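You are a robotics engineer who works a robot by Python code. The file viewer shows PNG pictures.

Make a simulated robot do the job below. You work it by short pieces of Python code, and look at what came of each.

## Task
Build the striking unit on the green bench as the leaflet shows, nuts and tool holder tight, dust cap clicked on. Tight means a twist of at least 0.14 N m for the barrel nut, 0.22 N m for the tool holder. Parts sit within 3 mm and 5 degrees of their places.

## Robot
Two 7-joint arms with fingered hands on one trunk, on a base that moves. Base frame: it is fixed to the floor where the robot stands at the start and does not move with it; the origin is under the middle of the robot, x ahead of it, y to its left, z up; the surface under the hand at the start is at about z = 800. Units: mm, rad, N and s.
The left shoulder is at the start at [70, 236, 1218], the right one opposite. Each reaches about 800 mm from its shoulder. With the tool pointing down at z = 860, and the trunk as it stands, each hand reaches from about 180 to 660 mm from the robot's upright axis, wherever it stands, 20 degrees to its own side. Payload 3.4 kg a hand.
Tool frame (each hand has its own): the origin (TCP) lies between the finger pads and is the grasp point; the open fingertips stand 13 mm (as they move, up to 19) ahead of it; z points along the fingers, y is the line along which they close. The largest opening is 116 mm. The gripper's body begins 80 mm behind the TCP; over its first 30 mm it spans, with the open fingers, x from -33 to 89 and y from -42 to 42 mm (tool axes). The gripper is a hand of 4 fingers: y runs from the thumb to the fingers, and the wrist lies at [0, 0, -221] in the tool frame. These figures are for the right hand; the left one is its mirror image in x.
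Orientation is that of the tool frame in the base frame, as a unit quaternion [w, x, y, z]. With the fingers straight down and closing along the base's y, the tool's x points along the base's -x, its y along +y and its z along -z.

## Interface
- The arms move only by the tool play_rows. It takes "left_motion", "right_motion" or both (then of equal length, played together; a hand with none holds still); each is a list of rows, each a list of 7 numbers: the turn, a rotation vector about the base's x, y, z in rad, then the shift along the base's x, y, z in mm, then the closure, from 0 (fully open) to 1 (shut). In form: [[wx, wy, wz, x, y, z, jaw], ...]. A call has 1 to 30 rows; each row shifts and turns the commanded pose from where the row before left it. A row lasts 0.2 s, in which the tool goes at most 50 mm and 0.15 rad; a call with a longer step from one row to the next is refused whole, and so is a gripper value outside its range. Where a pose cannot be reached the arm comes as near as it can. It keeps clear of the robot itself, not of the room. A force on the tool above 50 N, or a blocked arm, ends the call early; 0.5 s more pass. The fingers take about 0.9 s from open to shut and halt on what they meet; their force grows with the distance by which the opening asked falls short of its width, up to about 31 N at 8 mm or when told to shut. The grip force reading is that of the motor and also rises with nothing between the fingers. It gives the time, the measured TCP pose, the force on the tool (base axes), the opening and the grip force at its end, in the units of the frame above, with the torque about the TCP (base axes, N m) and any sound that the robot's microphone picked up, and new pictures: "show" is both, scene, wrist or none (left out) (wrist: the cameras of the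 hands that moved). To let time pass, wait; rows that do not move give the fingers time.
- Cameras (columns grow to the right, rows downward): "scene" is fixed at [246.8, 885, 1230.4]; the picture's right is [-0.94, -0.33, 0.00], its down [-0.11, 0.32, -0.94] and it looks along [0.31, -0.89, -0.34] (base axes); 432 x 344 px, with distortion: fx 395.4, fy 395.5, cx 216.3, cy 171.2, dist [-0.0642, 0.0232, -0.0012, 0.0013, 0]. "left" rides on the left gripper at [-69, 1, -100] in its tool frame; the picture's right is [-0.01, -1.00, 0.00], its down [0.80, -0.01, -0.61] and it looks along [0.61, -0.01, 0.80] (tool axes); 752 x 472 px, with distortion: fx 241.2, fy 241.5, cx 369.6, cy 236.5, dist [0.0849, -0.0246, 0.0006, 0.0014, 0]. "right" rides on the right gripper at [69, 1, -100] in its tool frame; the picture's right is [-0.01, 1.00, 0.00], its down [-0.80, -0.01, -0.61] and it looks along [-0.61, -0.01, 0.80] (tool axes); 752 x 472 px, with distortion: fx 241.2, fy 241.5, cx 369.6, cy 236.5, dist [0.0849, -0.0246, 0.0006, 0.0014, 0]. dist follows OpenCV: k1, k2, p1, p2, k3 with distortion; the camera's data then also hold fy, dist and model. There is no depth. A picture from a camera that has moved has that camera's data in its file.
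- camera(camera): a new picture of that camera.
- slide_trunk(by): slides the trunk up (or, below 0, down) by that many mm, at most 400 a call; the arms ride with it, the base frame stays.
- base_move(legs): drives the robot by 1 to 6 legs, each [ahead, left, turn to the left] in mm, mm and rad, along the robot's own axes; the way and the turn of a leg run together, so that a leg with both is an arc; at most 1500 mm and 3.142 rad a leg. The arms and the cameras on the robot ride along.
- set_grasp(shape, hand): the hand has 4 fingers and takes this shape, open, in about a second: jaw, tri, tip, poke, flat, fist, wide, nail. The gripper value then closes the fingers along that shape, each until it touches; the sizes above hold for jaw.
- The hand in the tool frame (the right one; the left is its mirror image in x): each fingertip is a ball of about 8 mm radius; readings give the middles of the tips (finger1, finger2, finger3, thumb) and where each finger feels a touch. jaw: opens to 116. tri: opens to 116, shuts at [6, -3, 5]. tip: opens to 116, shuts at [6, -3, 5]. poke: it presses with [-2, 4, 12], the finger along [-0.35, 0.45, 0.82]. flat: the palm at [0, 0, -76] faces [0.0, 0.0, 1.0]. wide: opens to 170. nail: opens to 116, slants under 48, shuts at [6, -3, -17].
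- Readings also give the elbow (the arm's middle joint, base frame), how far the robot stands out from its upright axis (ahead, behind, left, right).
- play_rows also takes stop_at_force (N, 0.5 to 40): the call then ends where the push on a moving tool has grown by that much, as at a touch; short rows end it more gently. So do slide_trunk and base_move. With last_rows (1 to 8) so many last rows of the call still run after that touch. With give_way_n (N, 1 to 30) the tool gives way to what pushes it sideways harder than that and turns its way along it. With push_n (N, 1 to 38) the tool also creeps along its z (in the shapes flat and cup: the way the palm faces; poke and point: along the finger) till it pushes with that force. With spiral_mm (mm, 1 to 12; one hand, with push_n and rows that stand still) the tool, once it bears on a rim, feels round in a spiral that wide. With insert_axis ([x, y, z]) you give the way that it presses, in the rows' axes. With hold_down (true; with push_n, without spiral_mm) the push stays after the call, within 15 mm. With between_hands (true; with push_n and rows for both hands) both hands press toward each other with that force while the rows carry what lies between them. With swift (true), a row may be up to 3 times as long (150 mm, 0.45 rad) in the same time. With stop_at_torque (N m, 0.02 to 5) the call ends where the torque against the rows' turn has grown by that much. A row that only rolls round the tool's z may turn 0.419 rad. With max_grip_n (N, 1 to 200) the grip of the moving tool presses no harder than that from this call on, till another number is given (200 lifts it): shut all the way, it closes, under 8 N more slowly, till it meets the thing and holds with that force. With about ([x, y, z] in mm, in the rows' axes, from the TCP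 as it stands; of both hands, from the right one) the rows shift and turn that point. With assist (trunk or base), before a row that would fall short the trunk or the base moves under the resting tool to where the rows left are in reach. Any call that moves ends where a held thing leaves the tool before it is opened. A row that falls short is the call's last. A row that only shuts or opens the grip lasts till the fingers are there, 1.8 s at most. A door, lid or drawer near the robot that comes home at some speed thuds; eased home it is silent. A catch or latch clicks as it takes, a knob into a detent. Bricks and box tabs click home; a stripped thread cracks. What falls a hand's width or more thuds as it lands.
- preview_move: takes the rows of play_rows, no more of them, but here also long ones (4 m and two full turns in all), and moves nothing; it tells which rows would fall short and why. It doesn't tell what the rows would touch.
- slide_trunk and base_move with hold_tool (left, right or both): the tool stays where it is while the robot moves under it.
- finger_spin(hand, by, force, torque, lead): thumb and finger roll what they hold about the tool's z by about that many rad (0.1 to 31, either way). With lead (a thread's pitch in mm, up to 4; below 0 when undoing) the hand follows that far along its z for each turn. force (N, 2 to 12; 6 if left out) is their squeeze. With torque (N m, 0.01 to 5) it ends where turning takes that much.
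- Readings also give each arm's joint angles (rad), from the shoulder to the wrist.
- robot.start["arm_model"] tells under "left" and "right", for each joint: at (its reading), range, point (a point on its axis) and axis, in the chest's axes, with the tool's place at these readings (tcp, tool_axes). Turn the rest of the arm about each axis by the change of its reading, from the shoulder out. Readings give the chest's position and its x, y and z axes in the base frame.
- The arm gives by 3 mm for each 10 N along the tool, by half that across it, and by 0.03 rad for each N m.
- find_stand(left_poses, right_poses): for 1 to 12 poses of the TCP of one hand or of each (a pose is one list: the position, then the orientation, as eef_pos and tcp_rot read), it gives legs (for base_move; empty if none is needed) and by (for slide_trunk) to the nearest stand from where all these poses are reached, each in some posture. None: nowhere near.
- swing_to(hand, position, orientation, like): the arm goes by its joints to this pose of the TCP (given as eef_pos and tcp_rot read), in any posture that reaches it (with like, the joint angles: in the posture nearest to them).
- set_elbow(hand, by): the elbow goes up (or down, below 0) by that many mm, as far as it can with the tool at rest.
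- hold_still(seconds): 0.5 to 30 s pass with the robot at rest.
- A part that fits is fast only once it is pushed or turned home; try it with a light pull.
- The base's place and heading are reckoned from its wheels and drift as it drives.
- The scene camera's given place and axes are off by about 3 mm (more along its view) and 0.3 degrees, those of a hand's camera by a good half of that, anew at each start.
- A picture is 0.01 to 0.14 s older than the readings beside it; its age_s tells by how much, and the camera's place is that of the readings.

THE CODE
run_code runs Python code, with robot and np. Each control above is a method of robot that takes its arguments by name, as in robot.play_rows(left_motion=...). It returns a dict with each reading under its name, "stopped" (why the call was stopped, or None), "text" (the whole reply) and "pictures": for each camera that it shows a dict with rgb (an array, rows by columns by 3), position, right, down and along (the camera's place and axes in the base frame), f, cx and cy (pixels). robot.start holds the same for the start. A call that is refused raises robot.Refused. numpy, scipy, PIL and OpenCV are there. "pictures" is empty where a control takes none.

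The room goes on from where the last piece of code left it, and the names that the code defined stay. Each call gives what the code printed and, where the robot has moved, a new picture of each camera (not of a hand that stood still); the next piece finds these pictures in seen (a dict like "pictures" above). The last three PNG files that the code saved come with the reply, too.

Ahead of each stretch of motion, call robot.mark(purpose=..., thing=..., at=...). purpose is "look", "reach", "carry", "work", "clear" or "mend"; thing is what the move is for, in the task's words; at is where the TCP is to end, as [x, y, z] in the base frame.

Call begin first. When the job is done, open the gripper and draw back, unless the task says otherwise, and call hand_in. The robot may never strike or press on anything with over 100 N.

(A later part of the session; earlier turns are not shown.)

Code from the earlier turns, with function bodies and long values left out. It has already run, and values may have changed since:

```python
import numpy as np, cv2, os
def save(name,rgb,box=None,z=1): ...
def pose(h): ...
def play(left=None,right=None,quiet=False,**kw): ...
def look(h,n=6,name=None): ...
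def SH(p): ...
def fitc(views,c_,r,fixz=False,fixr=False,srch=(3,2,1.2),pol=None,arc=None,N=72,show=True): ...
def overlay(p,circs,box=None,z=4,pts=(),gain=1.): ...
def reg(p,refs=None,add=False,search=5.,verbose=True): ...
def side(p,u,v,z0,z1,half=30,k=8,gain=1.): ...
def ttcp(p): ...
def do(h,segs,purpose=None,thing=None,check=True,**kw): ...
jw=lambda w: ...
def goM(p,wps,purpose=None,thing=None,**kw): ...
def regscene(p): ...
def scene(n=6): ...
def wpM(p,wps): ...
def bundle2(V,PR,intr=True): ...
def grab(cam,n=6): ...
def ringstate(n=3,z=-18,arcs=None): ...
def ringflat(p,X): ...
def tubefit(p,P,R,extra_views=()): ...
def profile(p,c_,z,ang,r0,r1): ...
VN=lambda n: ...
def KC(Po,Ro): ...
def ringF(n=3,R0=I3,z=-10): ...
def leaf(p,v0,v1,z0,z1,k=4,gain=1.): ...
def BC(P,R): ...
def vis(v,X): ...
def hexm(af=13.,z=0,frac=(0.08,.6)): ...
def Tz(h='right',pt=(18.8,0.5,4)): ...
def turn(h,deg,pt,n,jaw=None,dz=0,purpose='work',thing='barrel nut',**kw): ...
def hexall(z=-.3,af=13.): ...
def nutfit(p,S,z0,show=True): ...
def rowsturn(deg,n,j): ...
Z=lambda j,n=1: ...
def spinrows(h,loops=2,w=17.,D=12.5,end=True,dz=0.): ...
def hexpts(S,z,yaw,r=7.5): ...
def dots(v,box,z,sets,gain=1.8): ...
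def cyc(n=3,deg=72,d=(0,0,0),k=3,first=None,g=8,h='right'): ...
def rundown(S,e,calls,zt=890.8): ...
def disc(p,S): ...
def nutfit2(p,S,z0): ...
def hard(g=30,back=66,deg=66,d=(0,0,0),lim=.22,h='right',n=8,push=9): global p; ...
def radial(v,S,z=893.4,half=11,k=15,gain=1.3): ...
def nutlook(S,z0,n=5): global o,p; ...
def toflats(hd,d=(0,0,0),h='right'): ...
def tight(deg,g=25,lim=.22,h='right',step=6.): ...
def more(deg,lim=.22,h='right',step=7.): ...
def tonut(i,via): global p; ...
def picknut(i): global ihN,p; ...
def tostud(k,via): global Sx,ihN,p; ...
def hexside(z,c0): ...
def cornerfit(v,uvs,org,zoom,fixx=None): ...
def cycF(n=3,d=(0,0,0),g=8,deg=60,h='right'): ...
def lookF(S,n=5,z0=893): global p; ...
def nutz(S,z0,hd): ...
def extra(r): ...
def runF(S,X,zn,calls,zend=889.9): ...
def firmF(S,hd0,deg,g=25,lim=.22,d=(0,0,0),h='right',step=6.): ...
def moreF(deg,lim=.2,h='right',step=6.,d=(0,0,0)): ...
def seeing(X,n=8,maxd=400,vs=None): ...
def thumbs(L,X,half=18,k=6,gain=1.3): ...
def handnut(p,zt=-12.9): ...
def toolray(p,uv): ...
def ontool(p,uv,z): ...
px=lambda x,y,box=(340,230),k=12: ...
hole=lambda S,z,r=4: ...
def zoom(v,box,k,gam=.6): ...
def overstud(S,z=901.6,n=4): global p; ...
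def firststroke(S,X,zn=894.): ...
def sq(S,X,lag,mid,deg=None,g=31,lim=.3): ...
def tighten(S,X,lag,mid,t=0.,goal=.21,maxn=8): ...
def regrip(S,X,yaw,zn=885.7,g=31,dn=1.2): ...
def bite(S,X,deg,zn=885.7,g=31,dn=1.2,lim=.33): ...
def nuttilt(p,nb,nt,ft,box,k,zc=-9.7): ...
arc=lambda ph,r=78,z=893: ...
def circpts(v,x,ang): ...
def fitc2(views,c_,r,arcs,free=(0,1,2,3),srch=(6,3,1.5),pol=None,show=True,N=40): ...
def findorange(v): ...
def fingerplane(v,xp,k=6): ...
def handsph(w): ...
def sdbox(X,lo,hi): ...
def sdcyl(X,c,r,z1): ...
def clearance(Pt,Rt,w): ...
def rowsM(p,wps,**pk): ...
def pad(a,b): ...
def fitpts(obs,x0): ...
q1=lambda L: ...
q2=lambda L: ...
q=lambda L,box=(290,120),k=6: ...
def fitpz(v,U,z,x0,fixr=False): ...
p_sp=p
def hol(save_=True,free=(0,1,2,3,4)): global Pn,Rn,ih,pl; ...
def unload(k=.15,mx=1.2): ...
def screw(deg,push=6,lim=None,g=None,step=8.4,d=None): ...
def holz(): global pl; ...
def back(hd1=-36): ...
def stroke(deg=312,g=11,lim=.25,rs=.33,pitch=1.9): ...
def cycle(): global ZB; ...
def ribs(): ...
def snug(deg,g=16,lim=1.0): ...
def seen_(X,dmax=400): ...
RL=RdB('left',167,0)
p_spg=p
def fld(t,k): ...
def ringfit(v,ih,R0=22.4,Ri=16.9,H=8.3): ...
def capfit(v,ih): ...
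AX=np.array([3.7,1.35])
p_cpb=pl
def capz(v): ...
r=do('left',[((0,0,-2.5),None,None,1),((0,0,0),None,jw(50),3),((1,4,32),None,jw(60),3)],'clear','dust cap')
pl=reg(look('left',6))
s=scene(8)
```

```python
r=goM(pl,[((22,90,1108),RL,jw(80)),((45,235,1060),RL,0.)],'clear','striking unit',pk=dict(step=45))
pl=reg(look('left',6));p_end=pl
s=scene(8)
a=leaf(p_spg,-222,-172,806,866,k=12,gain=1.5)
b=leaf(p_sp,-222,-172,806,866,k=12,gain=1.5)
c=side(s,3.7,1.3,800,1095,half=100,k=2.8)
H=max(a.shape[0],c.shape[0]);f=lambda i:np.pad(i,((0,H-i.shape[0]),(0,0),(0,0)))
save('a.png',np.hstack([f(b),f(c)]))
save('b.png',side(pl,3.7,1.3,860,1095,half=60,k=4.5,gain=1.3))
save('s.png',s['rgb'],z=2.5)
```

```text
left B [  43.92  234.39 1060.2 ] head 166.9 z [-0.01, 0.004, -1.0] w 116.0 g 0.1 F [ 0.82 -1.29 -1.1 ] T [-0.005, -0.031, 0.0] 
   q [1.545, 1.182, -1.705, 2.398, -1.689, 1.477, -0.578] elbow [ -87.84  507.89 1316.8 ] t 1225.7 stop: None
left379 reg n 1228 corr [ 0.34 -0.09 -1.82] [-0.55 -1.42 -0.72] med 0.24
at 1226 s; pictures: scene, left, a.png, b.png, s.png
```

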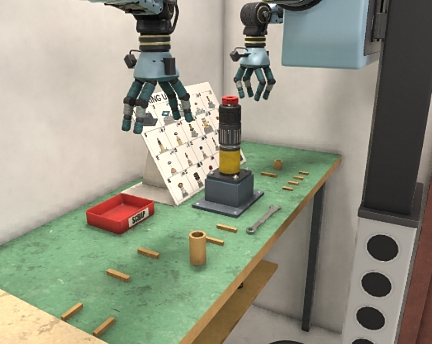

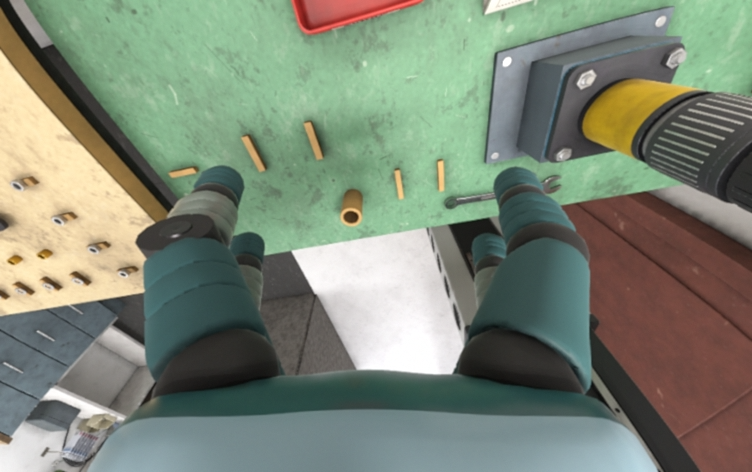

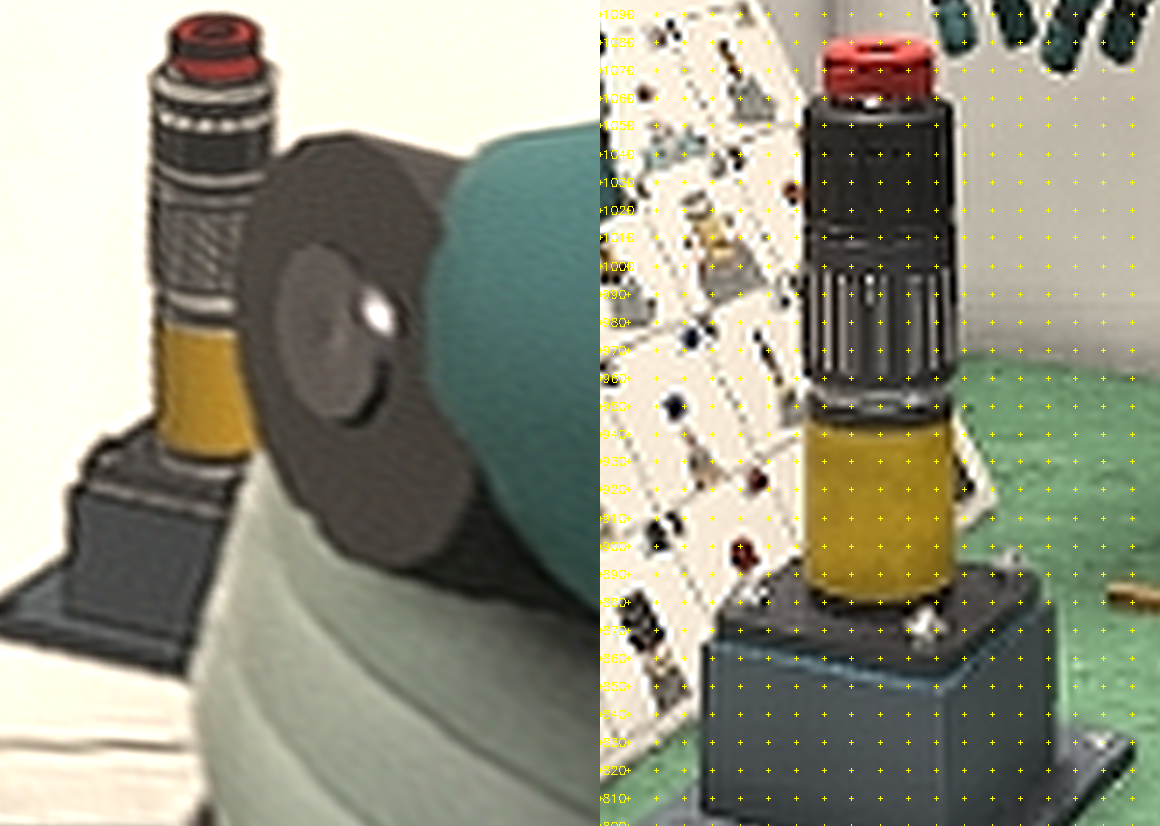

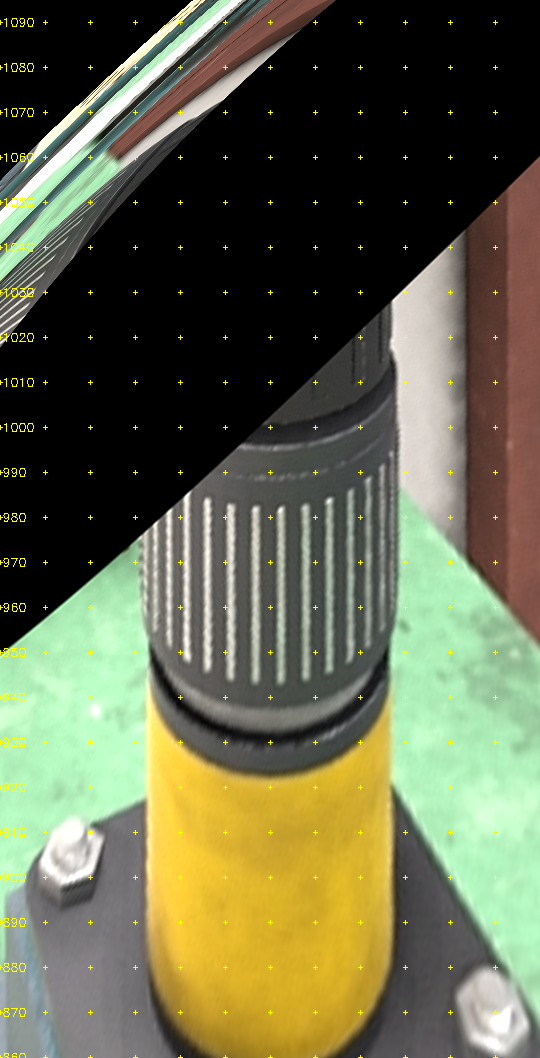

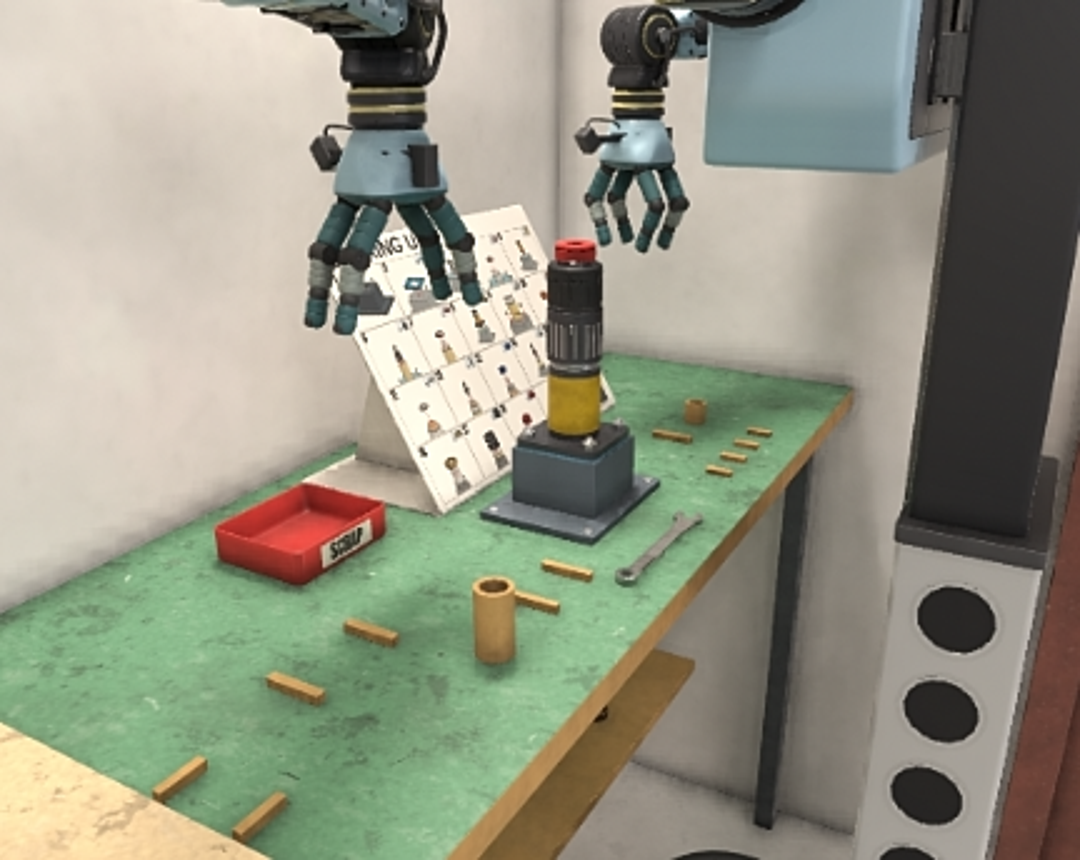

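```python
robot.mark(purpose='clear',thing='striking unit',at=pose('right')[0].tolist())
r=play(right=Z(0.,1))
print(r['text'].split('\n')[-3:])
```

```text
right B [  33.83 -214.65 1050.3 ] head -109.9 z [0.0, 0.0, -1.0] w 114.4 g 0.0 F [ 0.57 -0.41 -0.5 ] T [-0.003, 0.02, -0.01] 
   q [1.346, 1.374, -1.541, 2.447, -1.745, 1.48, -1.71] elbow [-136.04 -468.25 1305.6 ] t 1226.7 stop: None
['chest position: [261.4, 40.2, 1322.9]', 'chest axes: [[0.9874, -0.1582, -0.0018], [0.1582, 0.9874, 0.0001], [0.0018, -0.0004, 1.0]]', 'stops so far: 1, the hardest at 60 N']
at 1227 s; pictures: scene, right
```

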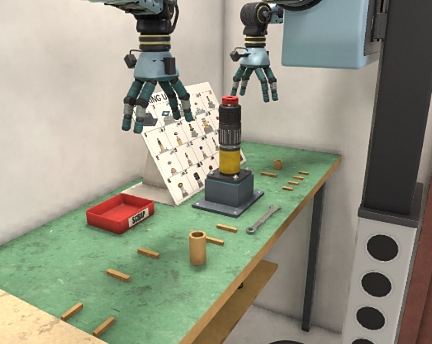

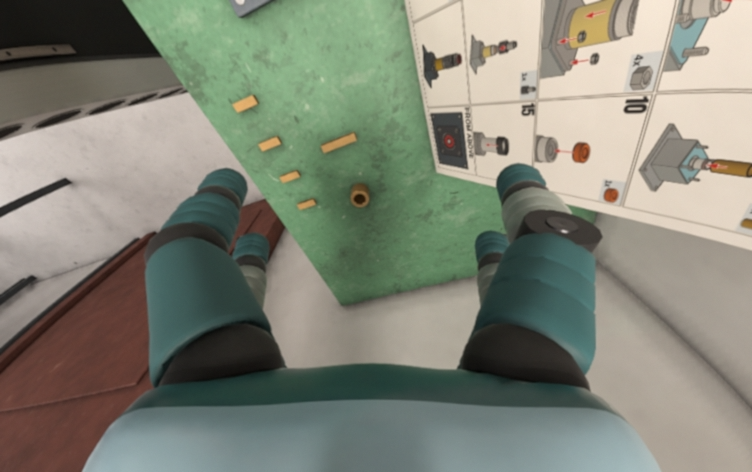

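Request:
hand_in()

```text
Handed in.
```

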